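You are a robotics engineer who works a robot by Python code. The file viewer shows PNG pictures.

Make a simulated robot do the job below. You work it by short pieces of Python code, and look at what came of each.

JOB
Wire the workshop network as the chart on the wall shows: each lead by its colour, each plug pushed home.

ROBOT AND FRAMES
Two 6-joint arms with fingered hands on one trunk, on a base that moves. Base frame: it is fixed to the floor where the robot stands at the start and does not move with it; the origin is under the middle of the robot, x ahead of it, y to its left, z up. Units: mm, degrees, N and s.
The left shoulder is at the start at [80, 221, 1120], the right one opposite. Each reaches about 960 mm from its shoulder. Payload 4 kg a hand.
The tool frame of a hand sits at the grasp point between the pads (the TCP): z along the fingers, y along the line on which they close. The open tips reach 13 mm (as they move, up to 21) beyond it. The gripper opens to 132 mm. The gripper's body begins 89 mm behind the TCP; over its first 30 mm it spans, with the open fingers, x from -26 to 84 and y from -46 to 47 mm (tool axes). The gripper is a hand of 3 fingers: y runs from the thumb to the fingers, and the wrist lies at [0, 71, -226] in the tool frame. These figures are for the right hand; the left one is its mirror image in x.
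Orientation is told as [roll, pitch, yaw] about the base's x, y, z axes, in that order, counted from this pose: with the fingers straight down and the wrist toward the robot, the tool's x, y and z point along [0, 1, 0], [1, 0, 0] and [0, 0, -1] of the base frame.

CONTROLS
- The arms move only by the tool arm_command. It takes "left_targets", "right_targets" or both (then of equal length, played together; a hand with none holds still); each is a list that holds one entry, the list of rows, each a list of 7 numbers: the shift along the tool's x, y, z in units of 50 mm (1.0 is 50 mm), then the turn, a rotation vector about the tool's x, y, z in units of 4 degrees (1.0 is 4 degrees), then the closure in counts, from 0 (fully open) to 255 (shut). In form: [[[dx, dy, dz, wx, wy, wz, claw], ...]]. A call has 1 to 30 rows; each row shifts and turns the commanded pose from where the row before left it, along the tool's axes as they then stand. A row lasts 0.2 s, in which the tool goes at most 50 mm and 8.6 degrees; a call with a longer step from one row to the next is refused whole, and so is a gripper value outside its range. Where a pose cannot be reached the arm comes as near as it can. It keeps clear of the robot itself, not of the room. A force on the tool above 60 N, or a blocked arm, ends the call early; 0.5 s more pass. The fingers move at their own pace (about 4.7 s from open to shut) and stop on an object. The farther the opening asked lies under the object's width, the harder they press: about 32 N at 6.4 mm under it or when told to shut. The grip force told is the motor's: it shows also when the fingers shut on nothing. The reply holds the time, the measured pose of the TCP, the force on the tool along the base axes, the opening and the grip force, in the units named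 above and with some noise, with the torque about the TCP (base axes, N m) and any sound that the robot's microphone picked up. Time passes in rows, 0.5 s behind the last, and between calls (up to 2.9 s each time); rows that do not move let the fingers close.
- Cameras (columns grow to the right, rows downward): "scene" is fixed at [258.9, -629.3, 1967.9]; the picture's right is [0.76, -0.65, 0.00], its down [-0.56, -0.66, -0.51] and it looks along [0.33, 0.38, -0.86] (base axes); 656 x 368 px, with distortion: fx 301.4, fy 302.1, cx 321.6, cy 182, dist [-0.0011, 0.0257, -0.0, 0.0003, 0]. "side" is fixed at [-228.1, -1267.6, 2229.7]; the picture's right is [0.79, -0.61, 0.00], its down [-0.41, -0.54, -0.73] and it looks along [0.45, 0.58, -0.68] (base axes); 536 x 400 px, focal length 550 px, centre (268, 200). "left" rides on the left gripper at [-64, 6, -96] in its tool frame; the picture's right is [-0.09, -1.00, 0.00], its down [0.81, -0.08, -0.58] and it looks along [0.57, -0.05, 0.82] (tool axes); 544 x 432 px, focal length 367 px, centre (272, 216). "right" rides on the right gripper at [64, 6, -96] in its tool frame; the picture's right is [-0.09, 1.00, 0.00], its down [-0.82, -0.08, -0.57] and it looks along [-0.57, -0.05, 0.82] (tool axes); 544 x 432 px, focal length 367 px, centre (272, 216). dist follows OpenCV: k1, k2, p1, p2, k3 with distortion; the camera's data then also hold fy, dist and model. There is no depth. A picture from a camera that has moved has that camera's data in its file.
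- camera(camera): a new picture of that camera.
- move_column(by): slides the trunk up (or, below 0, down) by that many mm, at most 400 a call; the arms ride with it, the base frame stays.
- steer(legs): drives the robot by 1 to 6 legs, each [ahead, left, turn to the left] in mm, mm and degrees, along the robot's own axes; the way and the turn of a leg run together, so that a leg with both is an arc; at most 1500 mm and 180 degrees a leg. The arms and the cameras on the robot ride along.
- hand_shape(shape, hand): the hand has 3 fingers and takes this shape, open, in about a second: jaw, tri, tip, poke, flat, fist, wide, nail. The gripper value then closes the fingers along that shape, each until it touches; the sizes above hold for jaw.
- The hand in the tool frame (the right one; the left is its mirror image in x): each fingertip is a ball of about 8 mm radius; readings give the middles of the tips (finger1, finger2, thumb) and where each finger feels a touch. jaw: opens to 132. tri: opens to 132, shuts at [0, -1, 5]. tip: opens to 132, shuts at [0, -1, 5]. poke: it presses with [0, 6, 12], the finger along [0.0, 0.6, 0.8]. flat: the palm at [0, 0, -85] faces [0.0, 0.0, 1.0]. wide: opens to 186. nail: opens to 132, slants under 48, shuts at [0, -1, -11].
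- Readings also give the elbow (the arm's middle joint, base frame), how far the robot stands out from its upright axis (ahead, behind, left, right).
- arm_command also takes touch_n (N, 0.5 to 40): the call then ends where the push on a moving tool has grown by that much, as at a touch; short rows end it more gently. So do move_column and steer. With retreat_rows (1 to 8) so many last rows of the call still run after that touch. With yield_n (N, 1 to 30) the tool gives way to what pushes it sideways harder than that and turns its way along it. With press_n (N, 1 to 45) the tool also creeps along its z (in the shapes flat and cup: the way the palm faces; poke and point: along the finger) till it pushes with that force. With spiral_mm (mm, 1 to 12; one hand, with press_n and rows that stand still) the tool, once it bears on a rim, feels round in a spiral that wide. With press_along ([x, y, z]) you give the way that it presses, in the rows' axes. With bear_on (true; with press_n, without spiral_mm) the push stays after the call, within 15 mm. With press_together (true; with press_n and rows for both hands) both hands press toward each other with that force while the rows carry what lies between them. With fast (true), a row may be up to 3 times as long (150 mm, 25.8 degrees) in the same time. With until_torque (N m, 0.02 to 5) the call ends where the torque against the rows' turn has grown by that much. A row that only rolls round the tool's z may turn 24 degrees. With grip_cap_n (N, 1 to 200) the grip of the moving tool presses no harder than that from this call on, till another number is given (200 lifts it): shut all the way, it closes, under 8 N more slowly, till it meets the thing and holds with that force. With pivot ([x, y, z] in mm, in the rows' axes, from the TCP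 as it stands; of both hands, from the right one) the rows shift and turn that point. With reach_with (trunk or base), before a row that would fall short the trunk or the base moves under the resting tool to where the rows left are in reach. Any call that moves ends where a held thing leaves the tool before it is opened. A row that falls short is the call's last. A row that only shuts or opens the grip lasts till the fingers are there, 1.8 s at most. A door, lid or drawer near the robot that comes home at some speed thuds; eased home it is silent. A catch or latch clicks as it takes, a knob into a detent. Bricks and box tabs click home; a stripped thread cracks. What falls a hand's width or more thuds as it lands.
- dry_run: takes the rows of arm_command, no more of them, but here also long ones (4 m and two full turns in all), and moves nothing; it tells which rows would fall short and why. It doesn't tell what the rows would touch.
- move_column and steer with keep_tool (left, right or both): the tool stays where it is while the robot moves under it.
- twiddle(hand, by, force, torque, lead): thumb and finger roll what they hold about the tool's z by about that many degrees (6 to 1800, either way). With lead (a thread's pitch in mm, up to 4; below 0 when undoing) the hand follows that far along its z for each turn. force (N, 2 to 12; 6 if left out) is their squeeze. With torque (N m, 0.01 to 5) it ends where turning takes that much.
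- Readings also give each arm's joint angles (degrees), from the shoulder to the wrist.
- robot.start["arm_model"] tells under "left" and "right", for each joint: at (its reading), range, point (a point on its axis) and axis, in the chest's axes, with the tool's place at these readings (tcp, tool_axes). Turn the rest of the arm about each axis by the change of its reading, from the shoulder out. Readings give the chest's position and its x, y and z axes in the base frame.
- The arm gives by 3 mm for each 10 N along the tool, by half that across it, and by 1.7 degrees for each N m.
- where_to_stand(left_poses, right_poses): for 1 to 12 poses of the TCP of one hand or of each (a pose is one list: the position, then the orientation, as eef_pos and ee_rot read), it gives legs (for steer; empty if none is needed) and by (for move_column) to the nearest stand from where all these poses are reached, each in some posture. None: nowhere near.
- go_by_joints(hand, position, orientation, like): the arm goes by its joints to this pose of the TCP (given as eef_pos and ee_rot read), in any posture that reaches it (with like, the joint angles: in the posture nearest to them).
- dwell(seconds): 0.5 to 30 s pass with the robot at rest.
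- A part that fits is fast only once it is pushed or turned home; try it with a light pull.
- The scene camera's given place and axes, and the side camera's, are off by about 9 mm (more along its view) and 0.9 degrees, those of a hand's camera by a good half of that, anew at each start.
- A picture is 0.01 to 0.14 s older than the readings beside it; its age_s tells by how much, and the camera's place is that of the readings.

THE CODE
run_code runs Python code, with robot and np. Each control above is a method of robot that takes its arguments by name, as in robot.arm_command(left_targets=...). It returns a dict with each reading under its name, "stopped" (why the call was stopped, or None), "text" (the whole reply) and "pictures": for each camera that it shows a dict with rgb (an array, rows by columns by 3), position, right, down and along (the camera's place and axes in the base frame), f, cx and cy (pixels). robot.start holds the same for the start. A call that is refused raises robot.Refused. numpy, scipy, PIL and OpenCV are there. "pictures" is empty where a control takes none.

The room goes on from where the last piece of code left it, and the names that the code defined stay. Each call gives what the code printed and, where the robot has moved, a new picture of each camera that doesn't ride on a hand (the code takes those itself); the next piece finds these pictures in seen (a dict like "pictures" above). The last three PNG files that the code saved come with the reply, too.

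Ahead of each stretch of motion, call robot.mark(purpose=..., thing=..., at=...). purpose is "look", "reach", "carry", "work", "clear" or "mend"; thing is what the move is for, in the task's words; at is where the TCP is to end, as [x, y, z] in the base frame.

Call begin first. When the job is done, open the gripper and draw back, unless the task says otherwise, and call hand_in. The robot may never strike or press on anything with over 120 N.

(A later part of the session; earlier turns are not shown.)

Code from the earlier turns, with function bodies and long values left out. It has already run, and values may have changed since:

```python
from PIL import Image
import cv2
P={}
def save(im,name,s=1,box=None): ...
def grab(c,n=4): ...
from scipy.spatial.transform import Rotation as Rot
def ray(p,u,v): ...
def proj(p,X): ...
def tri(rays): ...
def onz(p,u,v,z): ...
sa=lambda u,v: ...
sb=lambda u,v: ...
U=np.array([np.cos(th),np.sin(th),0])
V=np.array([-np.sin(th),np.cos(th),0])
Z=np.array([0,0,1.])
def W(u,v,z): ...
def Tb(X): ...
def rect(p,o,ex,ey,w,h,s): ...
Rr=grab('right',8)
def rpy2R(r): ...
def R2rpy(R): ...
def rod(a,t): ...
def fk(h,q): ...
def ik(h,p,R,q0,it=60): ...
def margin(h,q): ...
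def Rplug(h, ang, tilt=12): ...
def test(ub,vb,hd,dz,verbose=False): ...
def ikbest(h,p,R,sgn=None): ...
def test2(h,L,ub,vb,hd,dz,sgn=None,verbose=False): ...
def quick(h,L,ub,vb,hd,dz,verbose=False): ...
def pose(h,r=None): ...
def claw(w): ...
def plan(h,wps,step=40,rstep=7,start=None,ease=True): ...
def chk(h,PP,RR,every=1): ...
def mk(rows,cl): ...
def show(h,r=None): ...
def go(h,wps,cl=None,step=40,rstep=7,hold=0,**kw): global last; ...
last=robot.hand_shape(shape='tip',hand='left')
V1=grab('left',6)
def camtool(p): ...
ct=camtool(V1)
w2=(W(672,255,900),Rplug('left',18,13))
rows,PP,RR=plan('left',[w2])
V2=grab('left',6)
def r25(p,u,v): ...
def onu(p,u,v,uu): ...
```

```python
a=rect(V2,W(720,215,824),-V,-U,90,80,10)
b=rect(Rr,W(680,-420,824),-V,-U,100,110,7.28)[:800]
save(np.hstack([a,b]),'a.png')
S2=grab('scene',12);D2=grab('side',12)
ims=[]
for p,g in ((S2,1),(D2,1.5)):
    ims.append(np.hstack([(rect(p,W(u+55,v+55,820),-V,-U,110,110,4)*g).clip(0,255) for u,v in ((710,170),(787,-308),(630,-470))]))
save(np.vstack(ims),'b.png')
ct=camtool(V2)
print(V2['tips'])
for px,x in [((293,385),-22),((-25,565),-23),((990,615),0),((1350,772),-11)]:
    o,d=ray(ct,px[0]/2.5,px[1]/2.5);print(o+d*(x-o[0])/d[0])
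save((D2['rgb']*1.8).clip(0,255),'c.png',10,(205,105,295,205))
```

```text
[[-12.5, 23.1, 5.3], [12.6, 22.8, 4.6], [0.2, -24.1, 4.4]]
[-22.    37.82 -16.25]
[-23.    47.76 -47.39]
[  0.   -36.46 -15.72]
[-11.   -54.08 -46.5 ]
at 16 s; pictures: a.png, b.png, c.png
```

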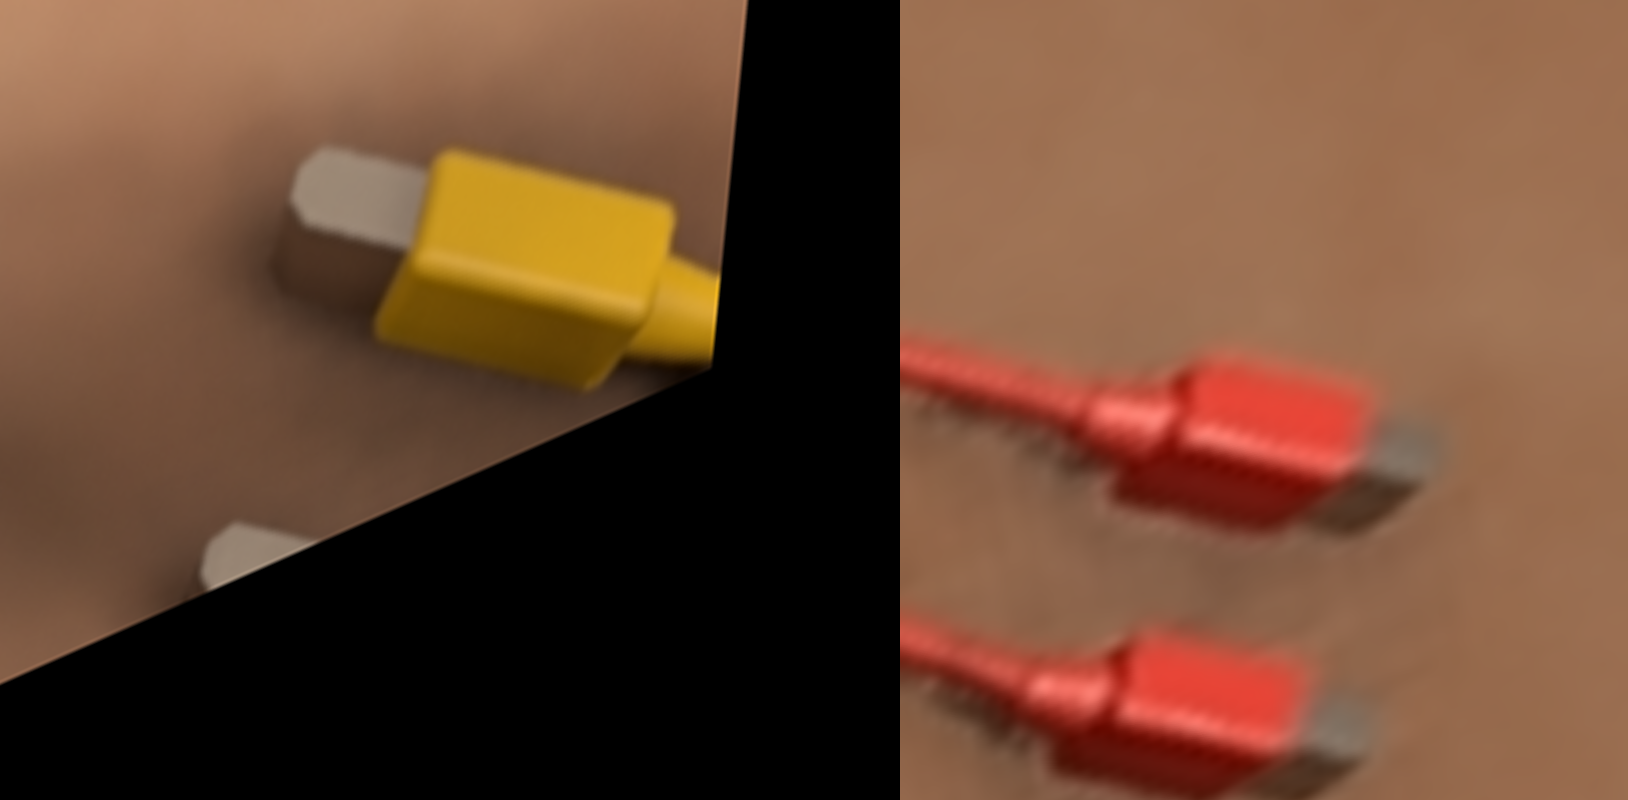

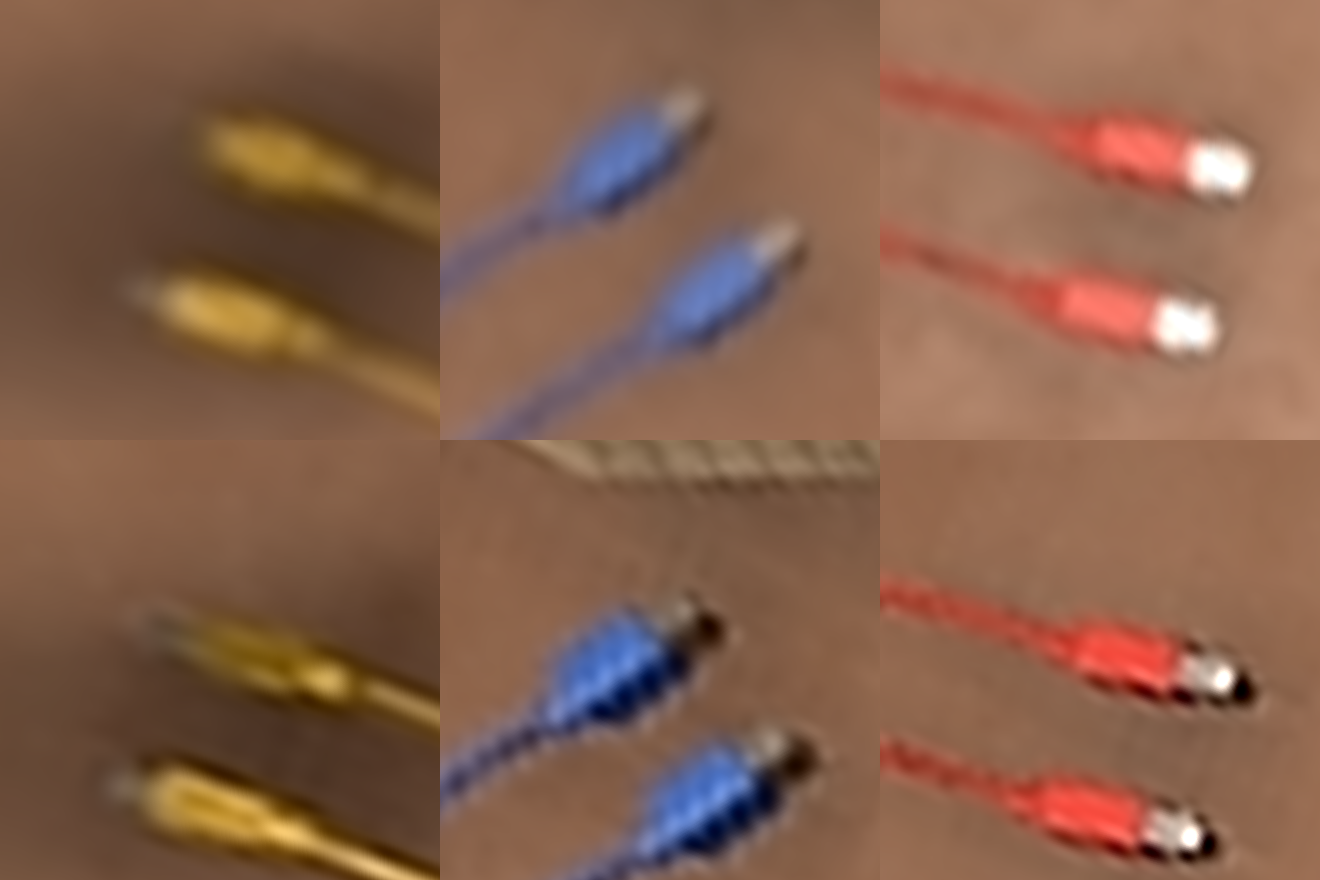

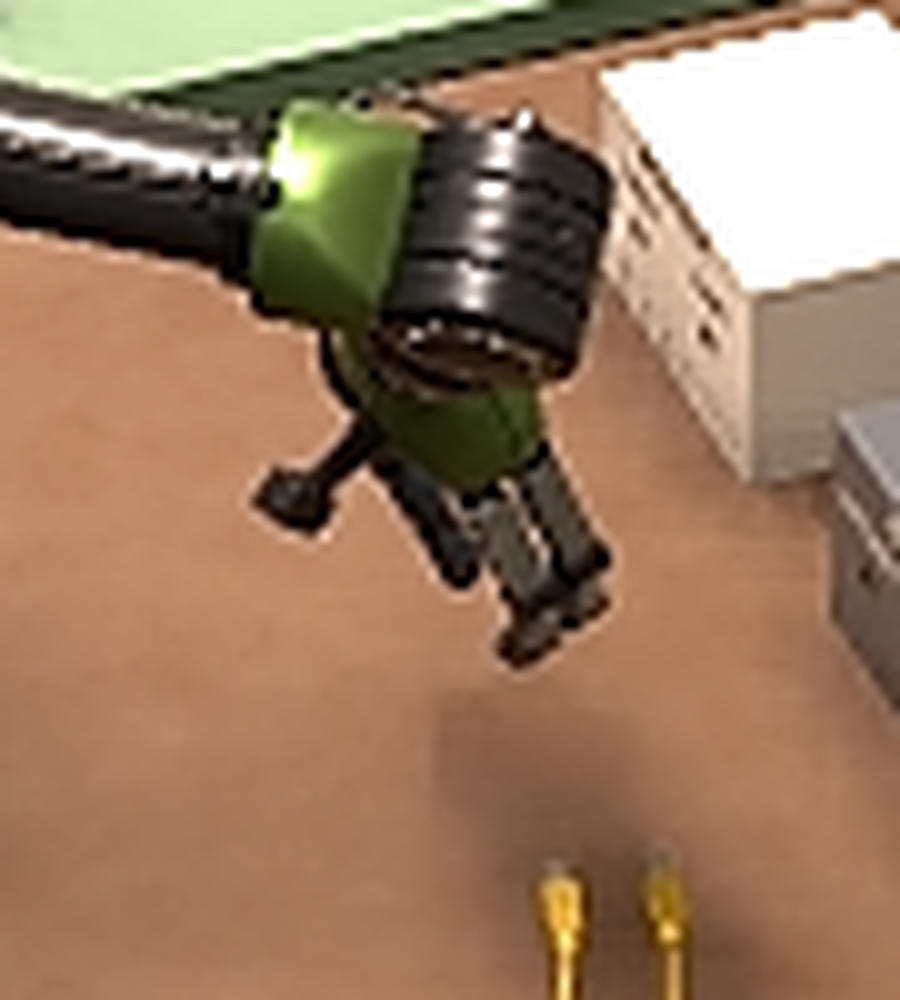

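```python
def feas(h,pp,R,q0=None):
    c=np.array(last['chest position']);Rc=np.array(last['chest axes']).T
    q,e=ik(h,Rc.T@(W(*pp)-c),Rc.T@R,last[h+'_joint angles'] if q0 is None else q0,it=100);return q.round(0),round(e,3)
for pp,a,t in [((654,165,824),68,10),((654,165,840),68,10),((654,165,855),68,10),((654,165,855),68,0),((654,165,855),68,20),((665,190,865),45,12),((670,195,870),45,12),((675,200,865),60,12),((697,158,824),77,10),((697,158,870),77,10),((690,190,865),70,10)]:
    print(pp,a,t,*feas('left',pp,Rplug('left',a,t)))
im=V2['rgb'][40:95,60:125];save(((im/im.max())**0.6*255),'a.png',16)
```

```text
(654, 165, 824) 68 10 [ -35.   13.    0.   52.    1. -106.   16.] 0.0
(654, 165, 840) 68 10 [ -35.   12.    0.   57.    1. -110.   16.] 0.0
(654, 165, 855) 68 10 [ -35.   10.    0.   62.    1. -113.   16.] 0.0
(654, 165, 855) 68 0 [ -29.    9.    0.   64.    5. -113.    7.] 0.0
(654, 165, 855) 68 20 [ -40.   13.    0.   56.   -3. -113.   25.] 0.0
(665, 190, 865) 45 12 [ -36.    6.    0.   69.  -16. -113.   -6.] 0.0
(670, 195, 870) 45 12 [ -35.    6.    0.   70.  -17. -114.   -7.] 0.0
(675, 200, 865) 60 12 [ -32.    9.    0.   66.   -9. -115.    5.] 0.0
(697, 158, 824) 77 10 [ -31.   24.    0.   36.    4. -101.   21.] 0.0
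(697, 158, 870) 77 10 [ -31.   17.    0.   55.    4. -113.   21.] 0.0
(690, 190, 865) 70 10 [ -29.   13.    0.   60.   -2. -114.   12.] 0.0
at 16 s; pictures: a.png
```

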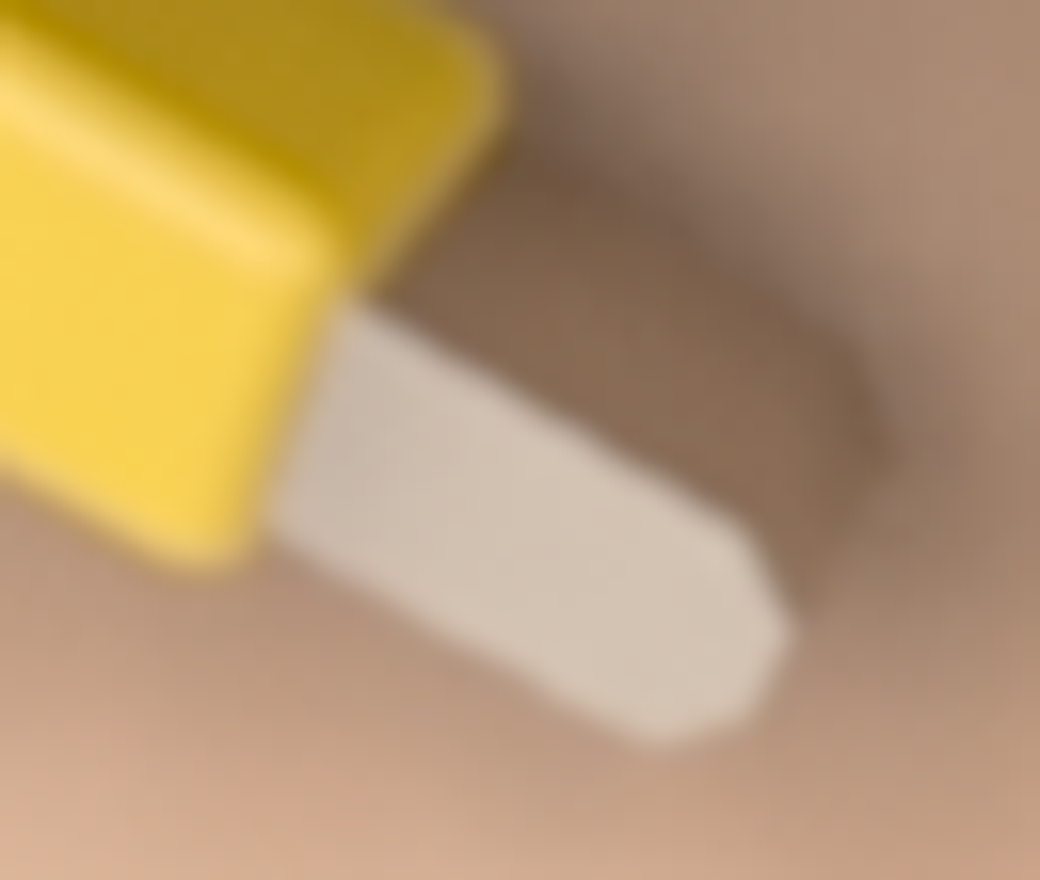

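```python
def snap(h,name='a.png',n=6,s=2.5):
    p=grab(h,n);p['pose']=pose(h);p['tips']=last[h+'_fingertips'];p['h']=h
    if name: save(p['rgb'],name,s)
    return p
w3=(W(662,180,857),Rplug('left',60,10))
go('left',[w3])
V3=snap('left')
```

```text
t 18.3 stop None | uvz [661.98 180.97 856.9 ] ang 60.0 tilt 10.0 roll 0.0 F [ 0.82  0.03 -0.6 ] w 30.5 g 0.1
at 18 s; pictures: scene, side, a.png
```

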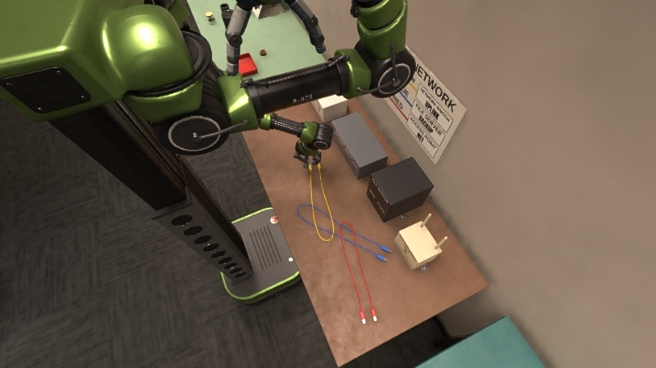

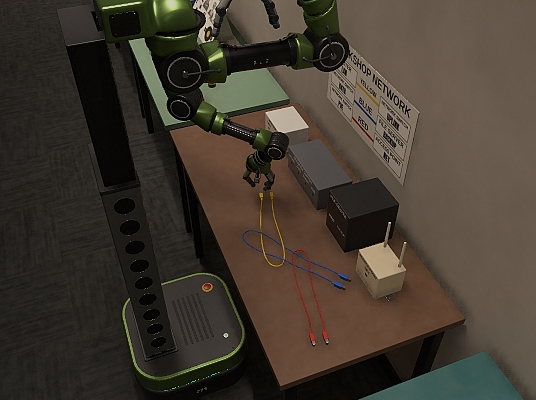

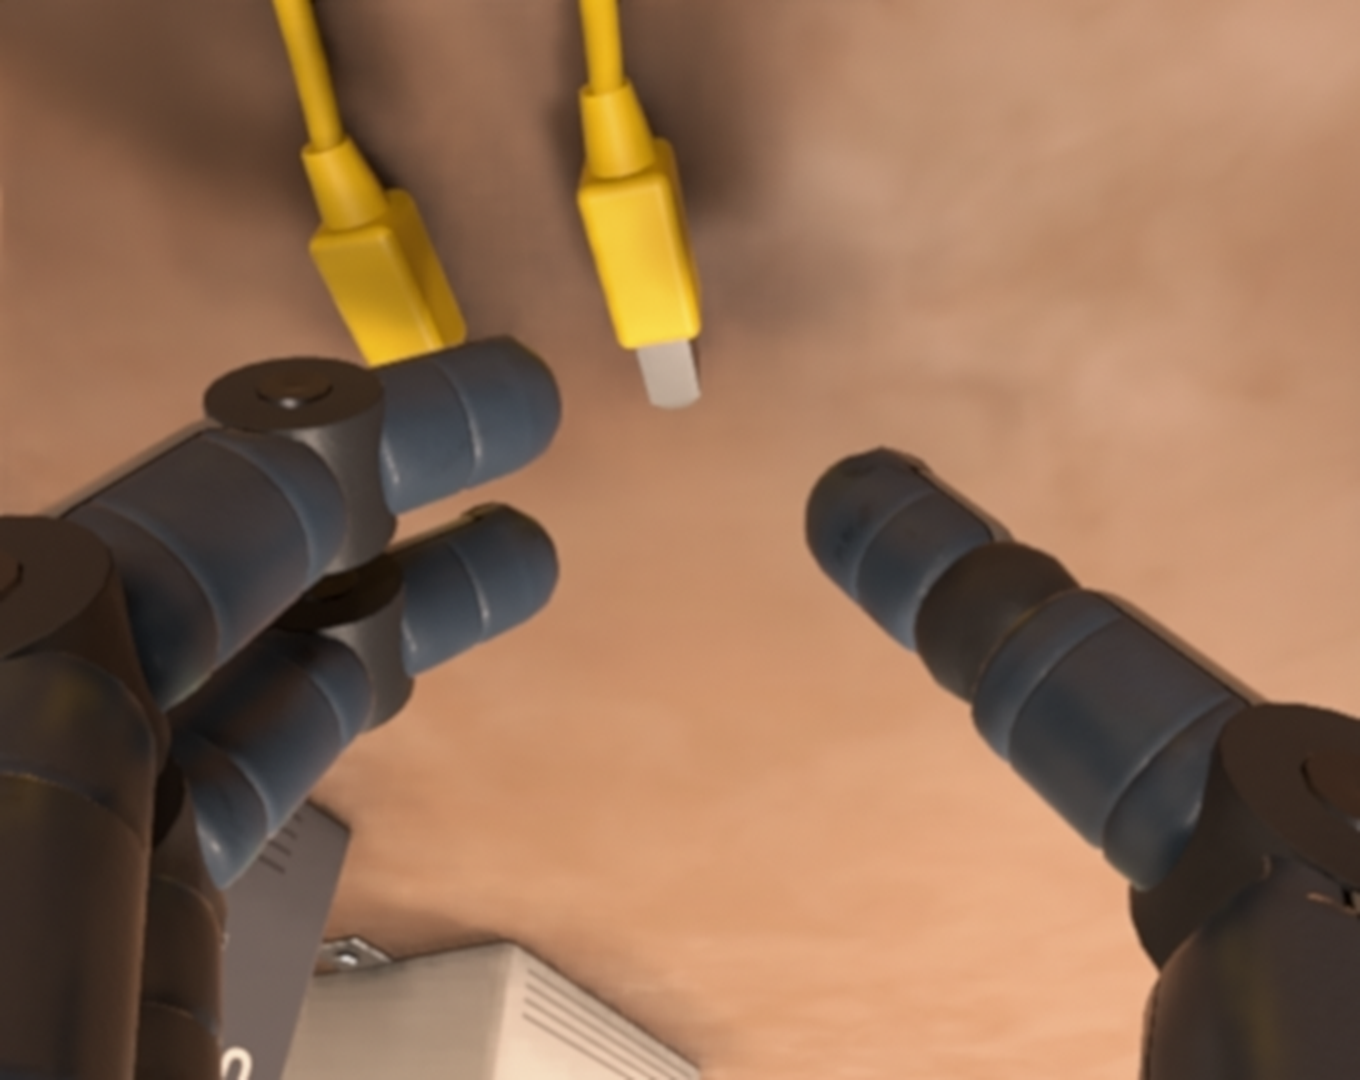

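```python
save(V3['rgb'],'a.png',7.5,(110,20,295,175))
print(Tb(V3['position']),Tb(V2['position']))
for k,a,b in [('A rear top far',(118/9,382/9),(306/2.5,247/2.5)),('A rear top near',(178/9,178/9),(391/2.5,234/2.5)),('A rear bot near',(310/9,65/9),(410/2.5,187/2.5)),('A front bot near',(835/9,392/9),(470/2.5,332/2.5)),
 ('B nose tip l',(1252/9,117/9),(660/2.5,408/2.5)),('B nose tip r',(1287/9,48/9),(687/2.5,406/2.5)),('sw bot',(634/2.5,652/2.5),(351/2.5,829/2.5)),('r bot',(868/2.5,715/2.5),(511/2.5,942/2.5))]:
    X,e=tri([ray(V2,*a),ray(V3,*b)]);print(k,Tb(X),e)
```

```text
[627.98 107.98 941.5 ] [593.46 222.92 979.1 ]
A rear top far [705.98 143.08 816.04] [0.9, 0.9]
A rear top near [693.66 146.65 816.1 ] [0.6, 0.6]
A rear bot near [694.06 146.17 801.08] [0.5, 0.5]
A front bot near [699.87 171.67 801.97] [0.5, 0.5]
B nose tip l [671.91 192.28 813.63] [1.0, 1.0]
B nose tip r [667.59 193.43 814.32] [0.7, 0.7]
sw bot [836.44 308.14 802.11] [0.7, 0.7]
r bot [832.89 397.49 805.38] [0.7, 0.7]
at 18 s; pictures: a.png
```

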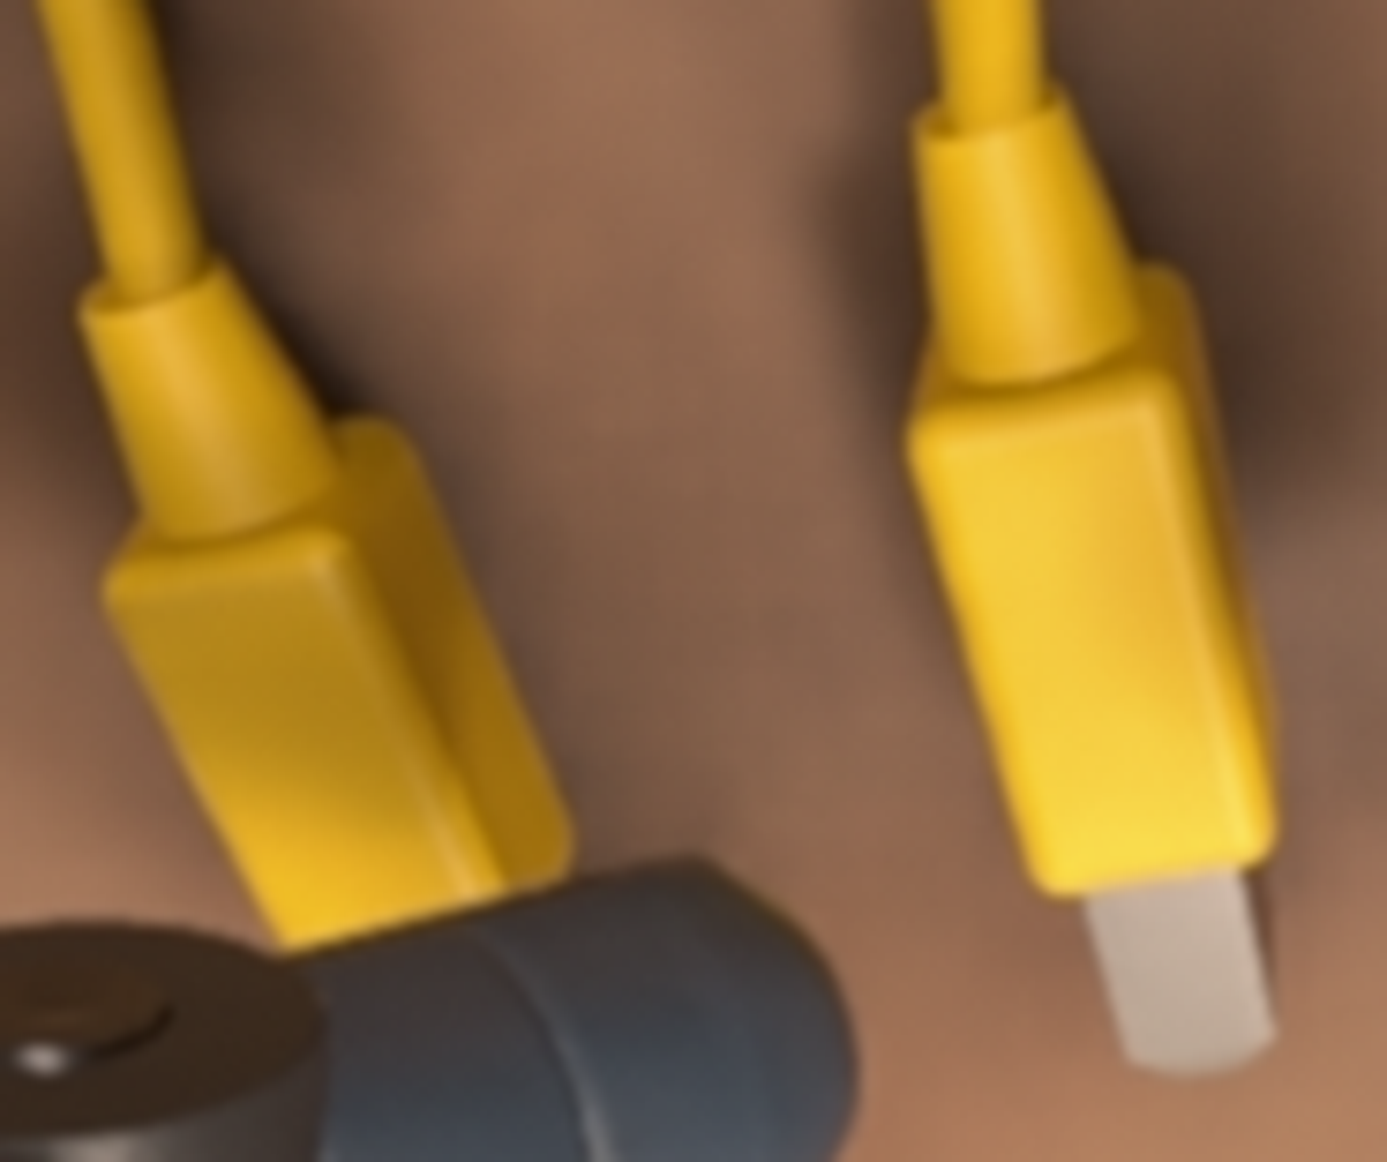

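```python
from scipy.optimize import least_squares
from scipy.ndimage import map_coordinates, gaussian_filter
CT={'left':camtool(V3)}
print(camtool(V1)['position'],camtool(V2)['position'],camtool(V3)['position'])
def sil(p,c,angs,r0,r1):
    im=gaussian_filter(p['rgb'][...,0],0.5);out=[]
    for a in np.radians(angs):
        rr=np.arange(r0,r1,0.1);x=c[0]+rr*np.cos(a);y=c[1]+rr*np.sin(a)
        v=map_coordinates(im,[y-0.5,x-0.5],order=3);g=np.gradient(v);i=np.argmax(g);out.append((x[i],y[i]))
    return np.array(out)
TIPS={'left':[]}
for p in (V1,V2,V3):
    cs=proj(CT['left'],np.array(p['tips']));print(p['tips'])
    for i,an in enumerate([range(-40,61,20),range(-40,61,20),range(150,251,20)]):
        t=np.array(p['tips'][i]);t[0]=[-12.2,12.2,0][i]
        TIPS['left'].append((t,sil(p,cs[i],list(an),14,36)))
def camT(h,x):
    c=CT[h];Rm=Rot.from_rotvec(np.radians(x[3:6])).as_matrix()
    return dict(position=c['position']+x[:3],right=Rm@c['right'],down=Rm@c['down'],along=Rm@c['along'],f=c['f'],cx=c['cx'],cy=c['cy'])
CAL={'left':np.zeros(6),'right':np.zeros(6)}
def camW(p,x=None):
    h=p.get('h','left');c=camT(h,CAL[h] if x is None else x);t,R=p['pose']
    return dict(position=t+R@c['position'],right=R@c['right'],down=R@c['down'],along=R@c['along'],f=c['f'],cx=c['cx'],cy=c['cy'],rgb=p['rgb'])
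q=lambda u,v:(u/2.5,v/2.5)
OBS={'left':{'LAN':[(V1,(243.55,243.15)),(V2,q(1000.5,869))],'rbot':[(V1,q(501,483)),(V2,q(870,715)),(V3,q(513,942))],'rtop':[(V1,q(449,731)),(V2,q(912,1024))],
'N':[(V1,q(559,644)),(V2,q(975,913))],'swbot':[(V2,q(634,652)),(V3,q(351,829))],'screw':[(V2,q(752,787)),(V3,q(347,957))],
'vent':[(V1,q(526,531)),(V2,q(906,778)),(V3,q(523,1011))],
'Artf':[(V2,(118/9,382/9)),(V3,(110+97/7.5,20+583/7.5))],'Artn':[(V2,(178/9,178/9)),(V3,(110+340/7.5,20+538/7.5))],
'Arbn':[(V2,(310/9,65/9)),(V3,(110+405/7.5,20+412/7.5))],'Afbn':[(V2,(835/9,392/9)),(V3,(110+585/7.5,20+850/7.5))],
'Bn':[(V2,(1187/9,137/9)),(V3,(110+1128/7.5,20+1060/7.5))]}}
def bundle(h,extra=None,verbose=True):
    names=list(OBS[h]);X0=[tri([ray(camW(p),*uv) for p,uv in OBS[h][k]])[0] for k in names]
    def res(x):
        r=[x[:3]/3.5,x[3:6]/0.35,[(x[6]-8.2)/0.3]];c=camT(h,x)
        for t,pts in TIPS[h]:
            for uv in pts:
                o,d=ray(c,*uv);r.append([(np.linalg.norm(np.cross(t-o,d))-x[6])/0.8])
        Xs={k:x[7+3*i:10+3*i] for i,k in enumerate(names)}
        for k in names:
            for p,uv in OBS[h][k]: r.append((proj(camW(p,x),Xs[k])[0]-uv)/0.7)
        if extra: r.append(extra({k:Tb(v) for k,v in Xs.items()}))
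        return np.concatenate(r)
    s=least_squares(res,np.r_[CAL[h],8.2,np.ravel(X0)],loss='soft_l1')
    CAL[h]=s.x[:6];sd=np.sqrt(np.diag(np.linalg.inv(s.jac.T@s.jac)))
    print('cal',s.x[:7],'sd',sd[:7],'rms',np.sqrt(np.mean(s.fun**2)))
    out={k:Tb(s.x[7+3*i:10+3*i]) for i,k in enumerate(names)}
    if verbose:
        for k in names: print(k,out[k],[round(float(np.linalg.norm(proj(camW(p),W(*out[k]))[0]-uv)),1) for p,uv in OBS[h][k]])
    return out
PT=bundle('left',lambda X:[(X['rbot'][2]-X['swbot'][2])/0.7,(X['Arbn'][2]-0.5-X['swbot'][2])/1,(X['LAN'][0]-X['N'][0])/.5,(X['LAN'][0]-X['vent'][0])/.5])
im=V3['rgb'];save(((im/255)**0.55*255),'a.png',5,(310,165,544,432))
im=P['left']['rgb'];save(((im/255)**0.5*255),'b.png',2)
save(((S2['rgb']/255)**0.6*255),'c.png',8,(210,0,345,90))
```

```text
[-63.31   5.29 -94.04] [-63.41   4.81 -96.03] [-64.3    7.06 -97.24]
[[-12.7, 28.5, 4.7], [11.1, 28.3, 4.8], [0.0, -29.2, 3.9]]
[[-12.5, 23.1, 5.3], [12.6, 22.8, 4.6], [0.2, -24.1, 4.4]]
[[-12.5, 23.1, 5.3], [12.6, 22.8, 4.6], [0.2, -24.1, 4.4]]
cal [ 2.19 -2.33  4.88 -0.3  -0.09  0.28  8.1 ] sd [0.8  0.6  0.89 0.21 0.22 0.22 0.17] rms 0.44059555978572346
LAN [827.84 435.22 852.08] [0.2, 0.2]
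rbot [829.32 392.62 804.24] [0.7, 0.2, 0.4]
rtop [827.94 391.98 903.98] [0.2, 0.2]
N [827.67 420.55 869.01] [0.4, 0.6]
swbot [830.72 303.8  802.94] [0.4, 0.4]
screw [893.02 378.29 805.72] [0.0, 0.0]
vent [828.09 403.61 825.51] [0.3, 1.2, 0.8]
Artf [703.41 144.53 816.72] [0.2, 0.2]
Artn [692.02 147.71 816.1 ] [0.3, 0.2]
Arbn [691.84 147.64 802.79] [0.2, 0.1]
Afbn [697.84 172.36 803.17] [0.0, 0.0]
Bn [671.93 190.14 815.34] [0.1, 0.1]
at 18 s; pictures: a.png, b.png, c.png
```

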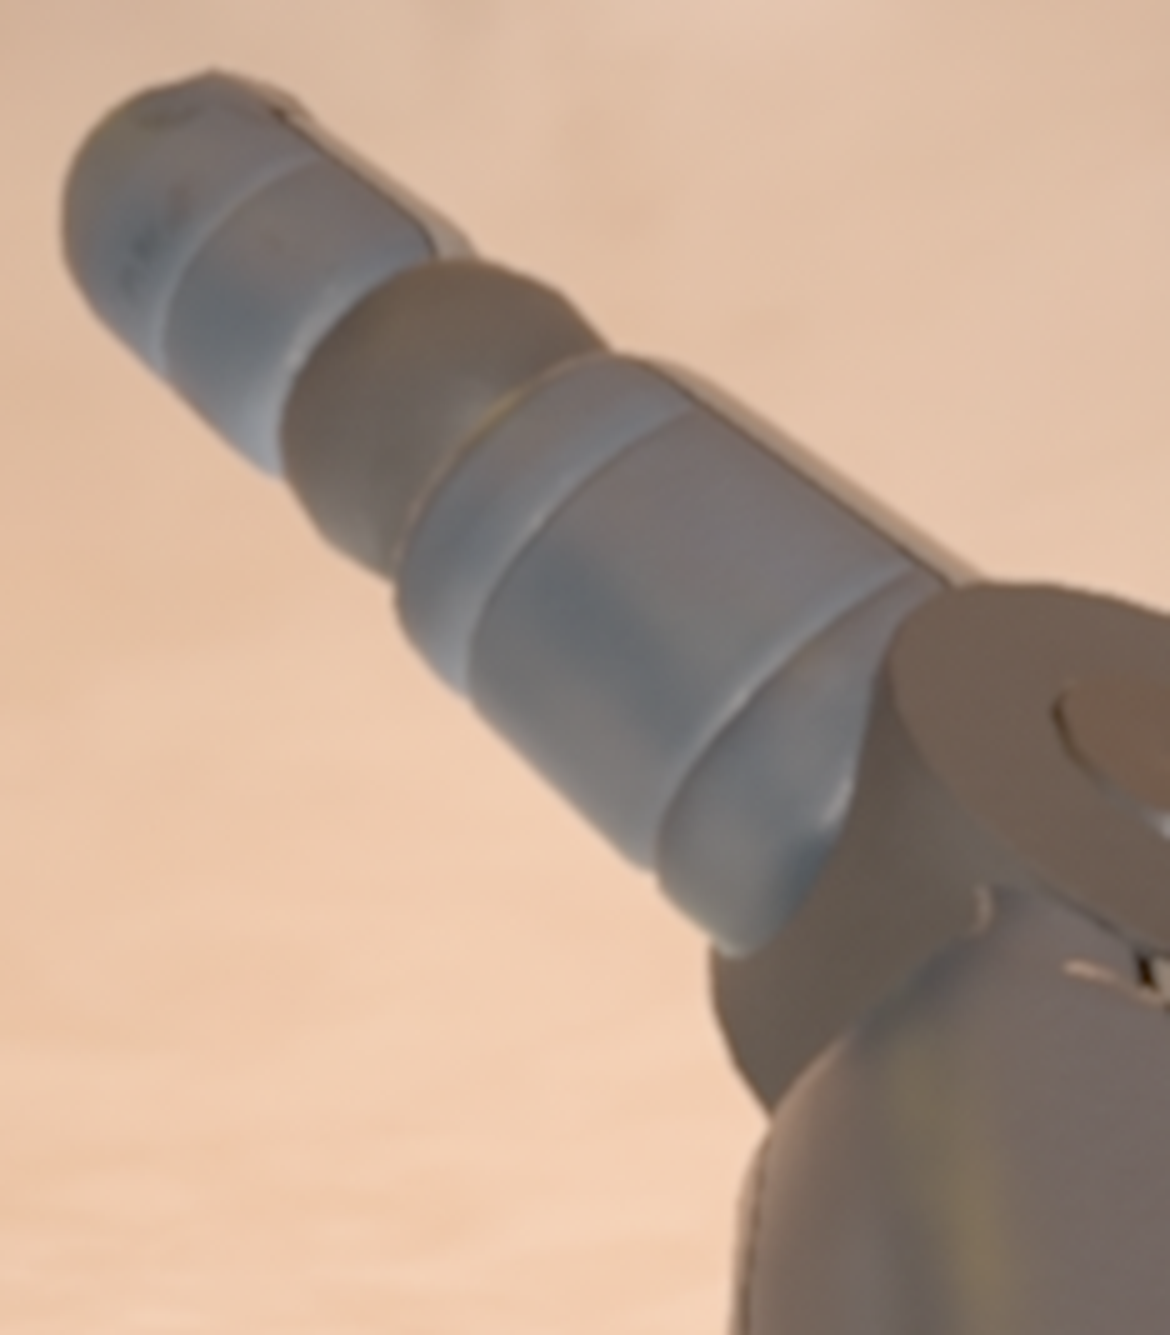

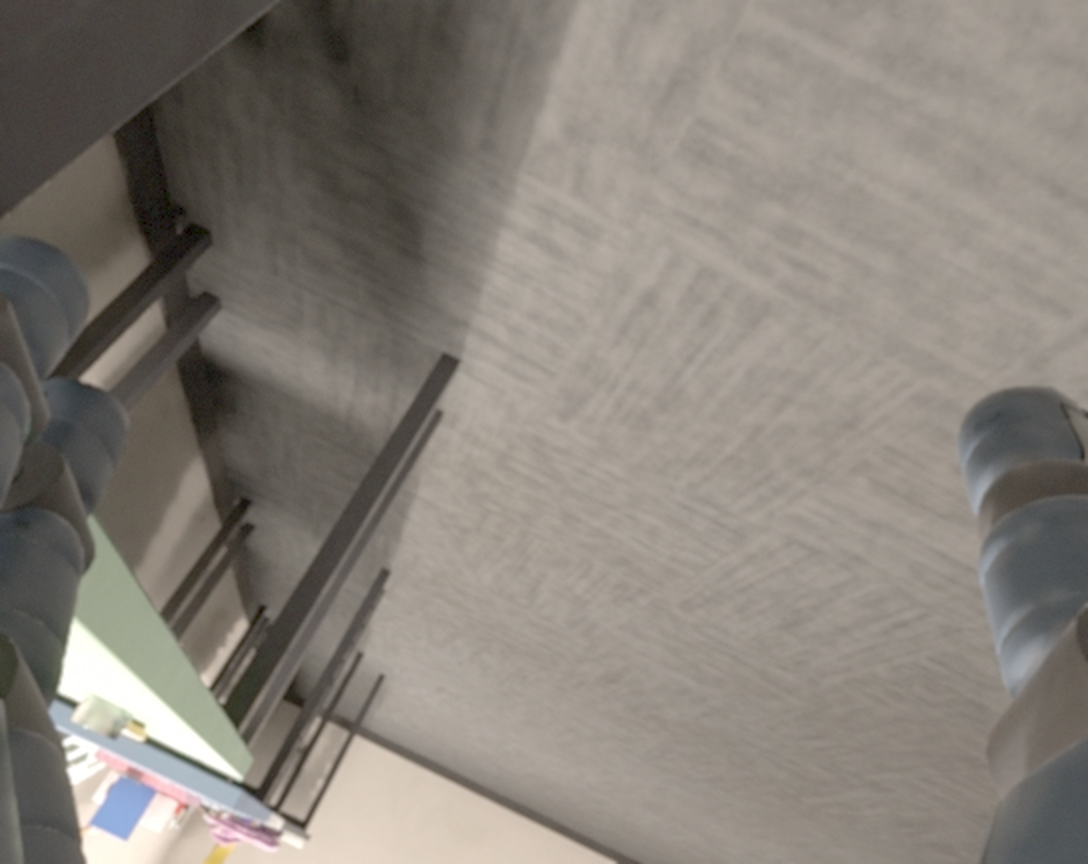

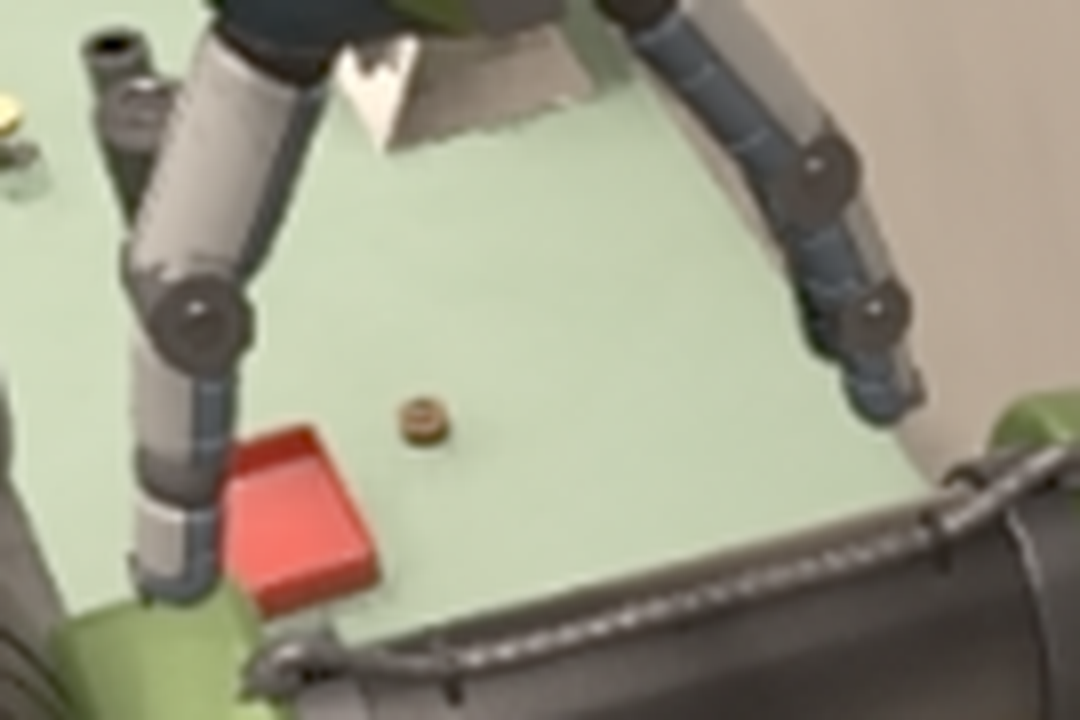

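```python
for h in ('left','right'):
    P[h]['pose']=pose(h,robot.start);CT[h]=camtool(P[h]);print(CT[h]['position'],np.round(CT[h]['along'],4).tolist(),np.round(CT[h]['right'],4).tolist())
def orth(M):
    u,s,vt=np.linalg.svd(M);return u@vt
Mx=np.diag([-1,1,1.])
pos=(CT['right']['position']+Mx@CT['left']['position'])/2
M=orth(np.stack([CT['right']['right']-Mx@CT['left']['right'],CT['right']['down']+Mx@CT['left']['down'],CT['right']['along']+Mx@CT['left']['along']],1))
CT['right'].update(position=pos,right=M[:,0],down=M[:,1],along=M[:,2]);CT['left'].update(position=Mx@pos,right=-Mx@M[:,0],down=Mx@M[:,1],along=Mx@M[:,2])
def campose(p,h):
    c=CT[h];R=orth(np.stack([p['right'],p['down'],p['along']],1))@np.stack([c['right'],c['down'],c['along']],1).T
    return p['position']-R@c['position'],R
for p,w in ((V1,None),(V2,w2),(V3,w3)):
    old=p['pose'];p['pose']=campose(p,'left');print(Tb(p['pose'][0]),Tb(old[0]),np.degrees(Rot.from_matrix(old[1].T@p['pose'][1]).as_rotvec()))
print([robot.camera(camera='left')['pictures']['left']['position'] for i in range(3)])
exL=lambda X:[(X['rbot'][2]-X['swbot'][2])/0.7,(X['Arbn'][2]-0.5-X['swbot'][2])/1,(X['LAN'][0]-X['N'][0])/.5,(X['LAN'][0]-X['vent'][0])/.5]
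PT=bundle('left',exL)
c=camT('left',CAL['left'])
def onx(c,u,v,x):
    o,d=ray(c,u,v);return o+d*(x-o[0])/d[0]
tip=onx(c,310+183/5,165+205/5,0);mid=onx(c,310+450/5,165+425/5,0);print(tip,mid)
for x in (-10,-12,-14): print(x,onx(c,310+1160/5,165+762/5,x),onx(c,310+888/5,165+660/5,x),onx(c,310+1020/5,165+583/5,x))
```

```text
[-63.06   3.75 -95.41] [0.5721, -0.054, 0.8184] [-0.0929, -0.9957, -0.0007]
[ 63.53   5.73 -97.02] [-0.5715, -0.0519, 0.819] [-0.091, 0.9959, -0.0005]
[660.09 418.42 954.24] [659.3  418.86 956.2 ] [-0.1   0.09 -0.14]
[671.35 254.05 900.04] [671.28 254.02 900.1 ] [ 0.02  0.1  -0.04]
[663.28 178.83 857.7 ] [661.98 180.97 856.9 ] [ 0.05 -0.03 -0.03]
[array([633.3, -70.4, 941.5]), array([633.3, -70.4, 941.5]), array([633.3, -70.4, 941.5])]
cal [ 2.83 -0.11  6.27 -0.39 -0.14  0.02  8.41] sd [0.89 0.59 0.95 0.22 0.25 0.21 0.18] rms 0.5718288216278923
LAN [828.09 435.24 850.48] [0.4, 0.3]
rbot [830.63 393.06 802.59] [1.1, 0.6, 0.3]
rtop [828.19 392.62 902.13] [0.0, 0.0]
N [827.87 420.74 867.34] [0.5, 0.7]
swbot [833.83 305.34 800.51] [0.6, 0.4]
screw [895.77 380.16 803.48] [0.2, 0.2]
vent [828.57 403.65 824.32] [0.3, 0.9, 1.3]
Artf [706.84 144.68 813.87] [0.3, 0.2]
Artn [695.31 147.86 813.24] [0.3, 0.3]
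Arbn [695.12 147.76 799.88] [0.2, 0.2]
Afbn [700.99 172.72 800.36] [0.0, 0.0]
Bn [674.69 190.57 812.69] [0.1, 0.1]
[  0.   -23.62   5.77] [  0.   -34.92 -14.07]
-10 [-10.   -50.88 -43.67] [-10.   -42.41 -39.33] [-10.   -50.59 -34.29]
-12 [-12.   -48.68 -45.5 ] [-12.   -40.54 -41.33] [-12.  -48.4 -36.5]
-14 [-14.   -46.48 -47.34] [-14.   -38.68 -43.34] [-14.   -46.21 -38.7 ]
at 18 s; pictures: none, as the robot has not moved
```

```python
CT['right']['position']=np.array([64.,6,-96]);CT['left']['position']=np.array([-64.,6,-96])
reads=[np.array([659.3,418.86,956.2]),np.array([671.28,254.02,900.1]),np.array([661.98,180.97,856.9])]
Dk=[np.array([660,420,955.])];Dk.append(Dk[0]+Tb(w2[0])-reads[0]);Dk.append(Dk[1]+Tb(w3[0])-reads[1])
cps=[Tb(campose(p,'left')[0]) for p in (V1,V2,V3)]
print(np.array(reads)-Dk,'\n',np.array(cps)-Dk)
e0=np.mean(np.r_[np.array(reads)-Dk,np.array(cps)-Dk],0)
for p,a,b,d in zip((V1,V2,V3),reads,cps,Dk): p['pose']=(W(*((a+b+2*(d+e0))/4)),campose(p,'left')[1])
PT=bundle('left',exL)
from scipy.spatial import ConvexHull
def sphere(n=150):
    i=np.arange(n)+.5;ph=np.arccos(1-2*i/n);t=np.pi*(1+5**.5)*i;return np.stack([np.cos(t)*np.sin(ph),np.sin(t)*np.sin(ph),np.cos(ph)],1)
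SP=sphere(400)
DIM=dict(L=26.,Wd=12.,H=15.,r=1.4,bl=14.,b0=5.,b1=3.5,nl=14.,nw=8.,nh=11.7)
def parts(d):
    # plug frame: x along the plug (0 at the body's front face), y across the thin way, z across the wide way
    r=d['r'];cs=np.array([[x,y,z] for x in(-d['L']+r,-r) for y in(-d['Wd']/2+r,d['Wd']/2-r) for z in(-d['H']/2+r,d['H']/2-r)])
    c0=np.array([-d['L']/2,0,0])
    body=np.vstack([c+r*SP[((SP*np.sign(c-c0))>-0.1).all(1)] for c in cs])
    a=np.linspace(0,2*np.pi,48,endpoint=False);ring=lambda x,r:np.stack([x+0*a,r*np.cos(a),r*np.sin(a)],1)
    boot=np.vstack([ring(-d['L'],d['b0']),ring(-d['L']-d['bl'],d['b1'])])
    nose=np.array([[x,s*y,t*d['nh']/2] for x,y in((0,d['nw']/2),(d['nl']-2,d['nw']/2),(d['nl'],d['nw']/2-2)) for s in(-1,1) for t in(-1,1)])
    return body,boot,nose
def hulls(cam,p,R,d): return [ConvexHull(proj(cam,p+X@R.T)) for X in parts(d)]
def sd(H,pts): return (pts@H.equations[:,:2].T+H.equations[:,2]).max(1)
def overlay(cam,p,R,d,name,s=7,pad=22,pts=None,ret=False):
    Hs=hulls(cam,p,R,d);allp=np.vstack([H.points for H in Hs])
    x0,y0=np.maximum(allp.min(0)-pad,0).astype(int);x1,y1=np.minimum(allp.max(0)+pad,cam['rgb'].shape[1::-1]).astype(int)
    im=np.array(Image.fromarray(cam['rgb'].astype(np.uint8)).crop((x0,y0,x1,y1)).resize(((x1-x0)*s,(y1-y0)*s),Image.BICUBIC))
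    tp=lambda P_:((P_-[x0,y0])*s).round().astype(np.int32)
    for H in Hs: cv2.polylines(im,[tp(H.points[H.vertices])],True,(0,255,255),1)
    N=Hs[2].points
    for k in (0,1): cv2.polylines(im,[tp(N[[0+k,4+k,8+k,10+k,6+k,2+k]])],False,(0,255,0),1)
    if pts is not None:
        for x in tp(pts): cv2.circle(im,tuple(int(v) for v in x),1,(255,0,255),-1)
    if ret: return im
    Image.fromarray(im).save(name);print('crop',x0,y0,s)
from skimage import measure
```

```text
[[-0.7  -1.14  1.2 ]
 [-1.42 -2.12  1.3 ]
 [-1.44 -1.15  1.2 ]] 
 [[ 0.48 -0.23 -0.36]
 [-1.15 -0.69  1.62]
 [-0.91 -2.09  2.34]]
cal [ 2.17 -1.73  3.84 -0.46 -0.17  0.33  8.13] sd [0.87 0.65 0.95 0.23 0.25 0.24 0.17] rms 0.5444423458832949
LAN [827.87 434.82 852.15] [0.3, 0.3]
rbot [830.12 392.44 804.01] [1.1, 0.7, 0.1]
rtop [827.7  391.89 904.06] [0.3, 0.3]
N [827.66 420.26 869.06] [0.5, 0.7]
swbot [832.77 304.6  802.04] [0.5, 0.4]
screw [895.48 379.39 804.76] [0.0, 0.0]
vent [828.24 403.11 825.72] [0.2, 1.2, 1.4]
Artf [704.7  144.62 815.77] [0.2, 0.1]
Artn [693.22 147.85 815.13] [0.4, 0.3]
Arbn [693.05 147.75 801.74] [0.2, 0.2]
Afbn [699.09 172.65 802.14] [0.0, 0.0]
Bn [672.97 190.62 814.38] [0.0, 0.1]
Traceback (most recent call last):
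  File "code23", line 38, in <module>
    from skimage import measure
ModuleNotFoundError: No module named 'skimage'
at 18 s; pictures: none, as the robot has not moved
```

```python
def score(rgb,col):
    R_,G_,B_=[rgb[...,i] for i in range(3)]
    if col=='yellow': return G_-B_*1.25-0.1*R_
    if col=='blue': return B_-R_
    if col=='red': return R_-1.6*G_
def edgepts(cam,p,R,d,col,rng=3,minc=15,dark=None):
    Hs=hulls(cam,p,R,d);sc=score(cam['rgb'],col);out=[]
    for j in (0,1):
        vs=Hs[j].points[Hs[j].vertices];vs=np.vstack([vs,vs[:1]]);s=np.r_[0,np.cumsum(np.linalg.norm(np.diff(vs,axis=0),axis=1))]
        for t in np.arange(0,s[-1],2.):
            f=lambda t:np.array([np.interp(t%s[-1],s,vs[:,k]) for k in (0,1)])
            x=f(t);tg=f(t+.7)-f(t-.7);n=np.array([tg[1],-tg[0]]);n/=np.linalg.norm(n)
            if sd(Hs[1-j],x[None])[0]<1.5 or min(x)<5 or x[0]>539 or x[1]>427: continue
            rr=np.arange(-rng-1.5,rng+1.5,0.1);v=map_coordinates(sc,[x[1]+rr*n[1]-.5,x[0]+rr*n[0]-.5],order=1)
            g=-np.gradient(gaussian_filter(v,5));i=15+np.argmax(g[15:-15])
            if v[i-15]-v[i+14]<minc or i in(15,len(rr)-16): continue
            e=x+rr[i]*n;o=e+3*n;c=cam['rgb'][int(np.clip(o[1],0,431)),int(np.clip(o[0],0,543))]
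            if dark is not None and dark(e,c): continue
            out.append(e)
    return np.array(out)
def Rflat(ang):
    a=np.radians(ang);d=np.cos(a)*U+np.sin(a)*V;return np.stack([d,np.cross(-Z,d),-Z],1)
isf=lambda e,c:c[2]>0.85*c[0]
def unpack(x):
    d=dict(DIM,L=x[0],Wd=x[1],H=x[2],r=x[3],bl=x[4],b0=x[5],b1=x[6])
    return d,(W(x[7],x[8],x[9]),Rflat(x[10])),(W(x[11],x[12],x[9]),Rflat(x[13]))
x=np.array([26,12,14.5,1.4,14,5,3.5,705,171.5,808.7,76.8,665,181,68])
C2,C3=camW(V2),camW(V3)
for it in range(3):
    d,A,B=unpack(x)
    E=[edgepts(C2,*A,d,'yellow',5-it,dark=isf),edgepts(C3,*A,d,'yellow',5-it,dark=isf),edgepts(C3,*B,d,'yellow',5-it,dark=isf)]
    def res(x):
        d,A,B=unpack(x);o=[]
        for c,pl,e in zip((C2,C3,C3),(A,A,B),E):
            Hs=hulls(c,*pl,d);o.append(np.minimum(sd(Hs[0],e),sd(Hs[1],e)))
        return np.concatenate(o)
    s=least_squares(res,x,loss='soft_l1',f_scale=0.3,diff_step=1e-5);x=s.x;print(x,np.std(s.fun),[len(e) for e in E])
d,A,B=unpack(x)
overlay(C2,*A,d,'a.png',pts=E[0]);overlay(C3,*A,d,'b.png',pts=E[1]);overlay(C3,*B,d,'c.png',pts=E[2])
```

```text
[ 25.18  12.6   14.66   1.55  12.92   4.76   2.81 705.21 170.4  808.41  76.41 666.7  180.49  68.03] 0.5867312234679851 [104, 105, 38]
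[ 25.04  12.95  14.71   1.97  29.95   4.75   0.1  705.19 170.12 808.37  76.35 667.17 180.67  67.92] 0.8161729925375794 [111, 105, 58]
[ 25.25  13.04  14.86   2.18  21.23   4.74   1.47 705.22 170.25 808.38  76.33 667.19 180.67  67.96] 0.7162297834851905 [106, 103, 57]
crop 0 0 7
crop 87 0 7
crop 216 0 7
at 18 s; pictures: a.png, b.png, c.png
```

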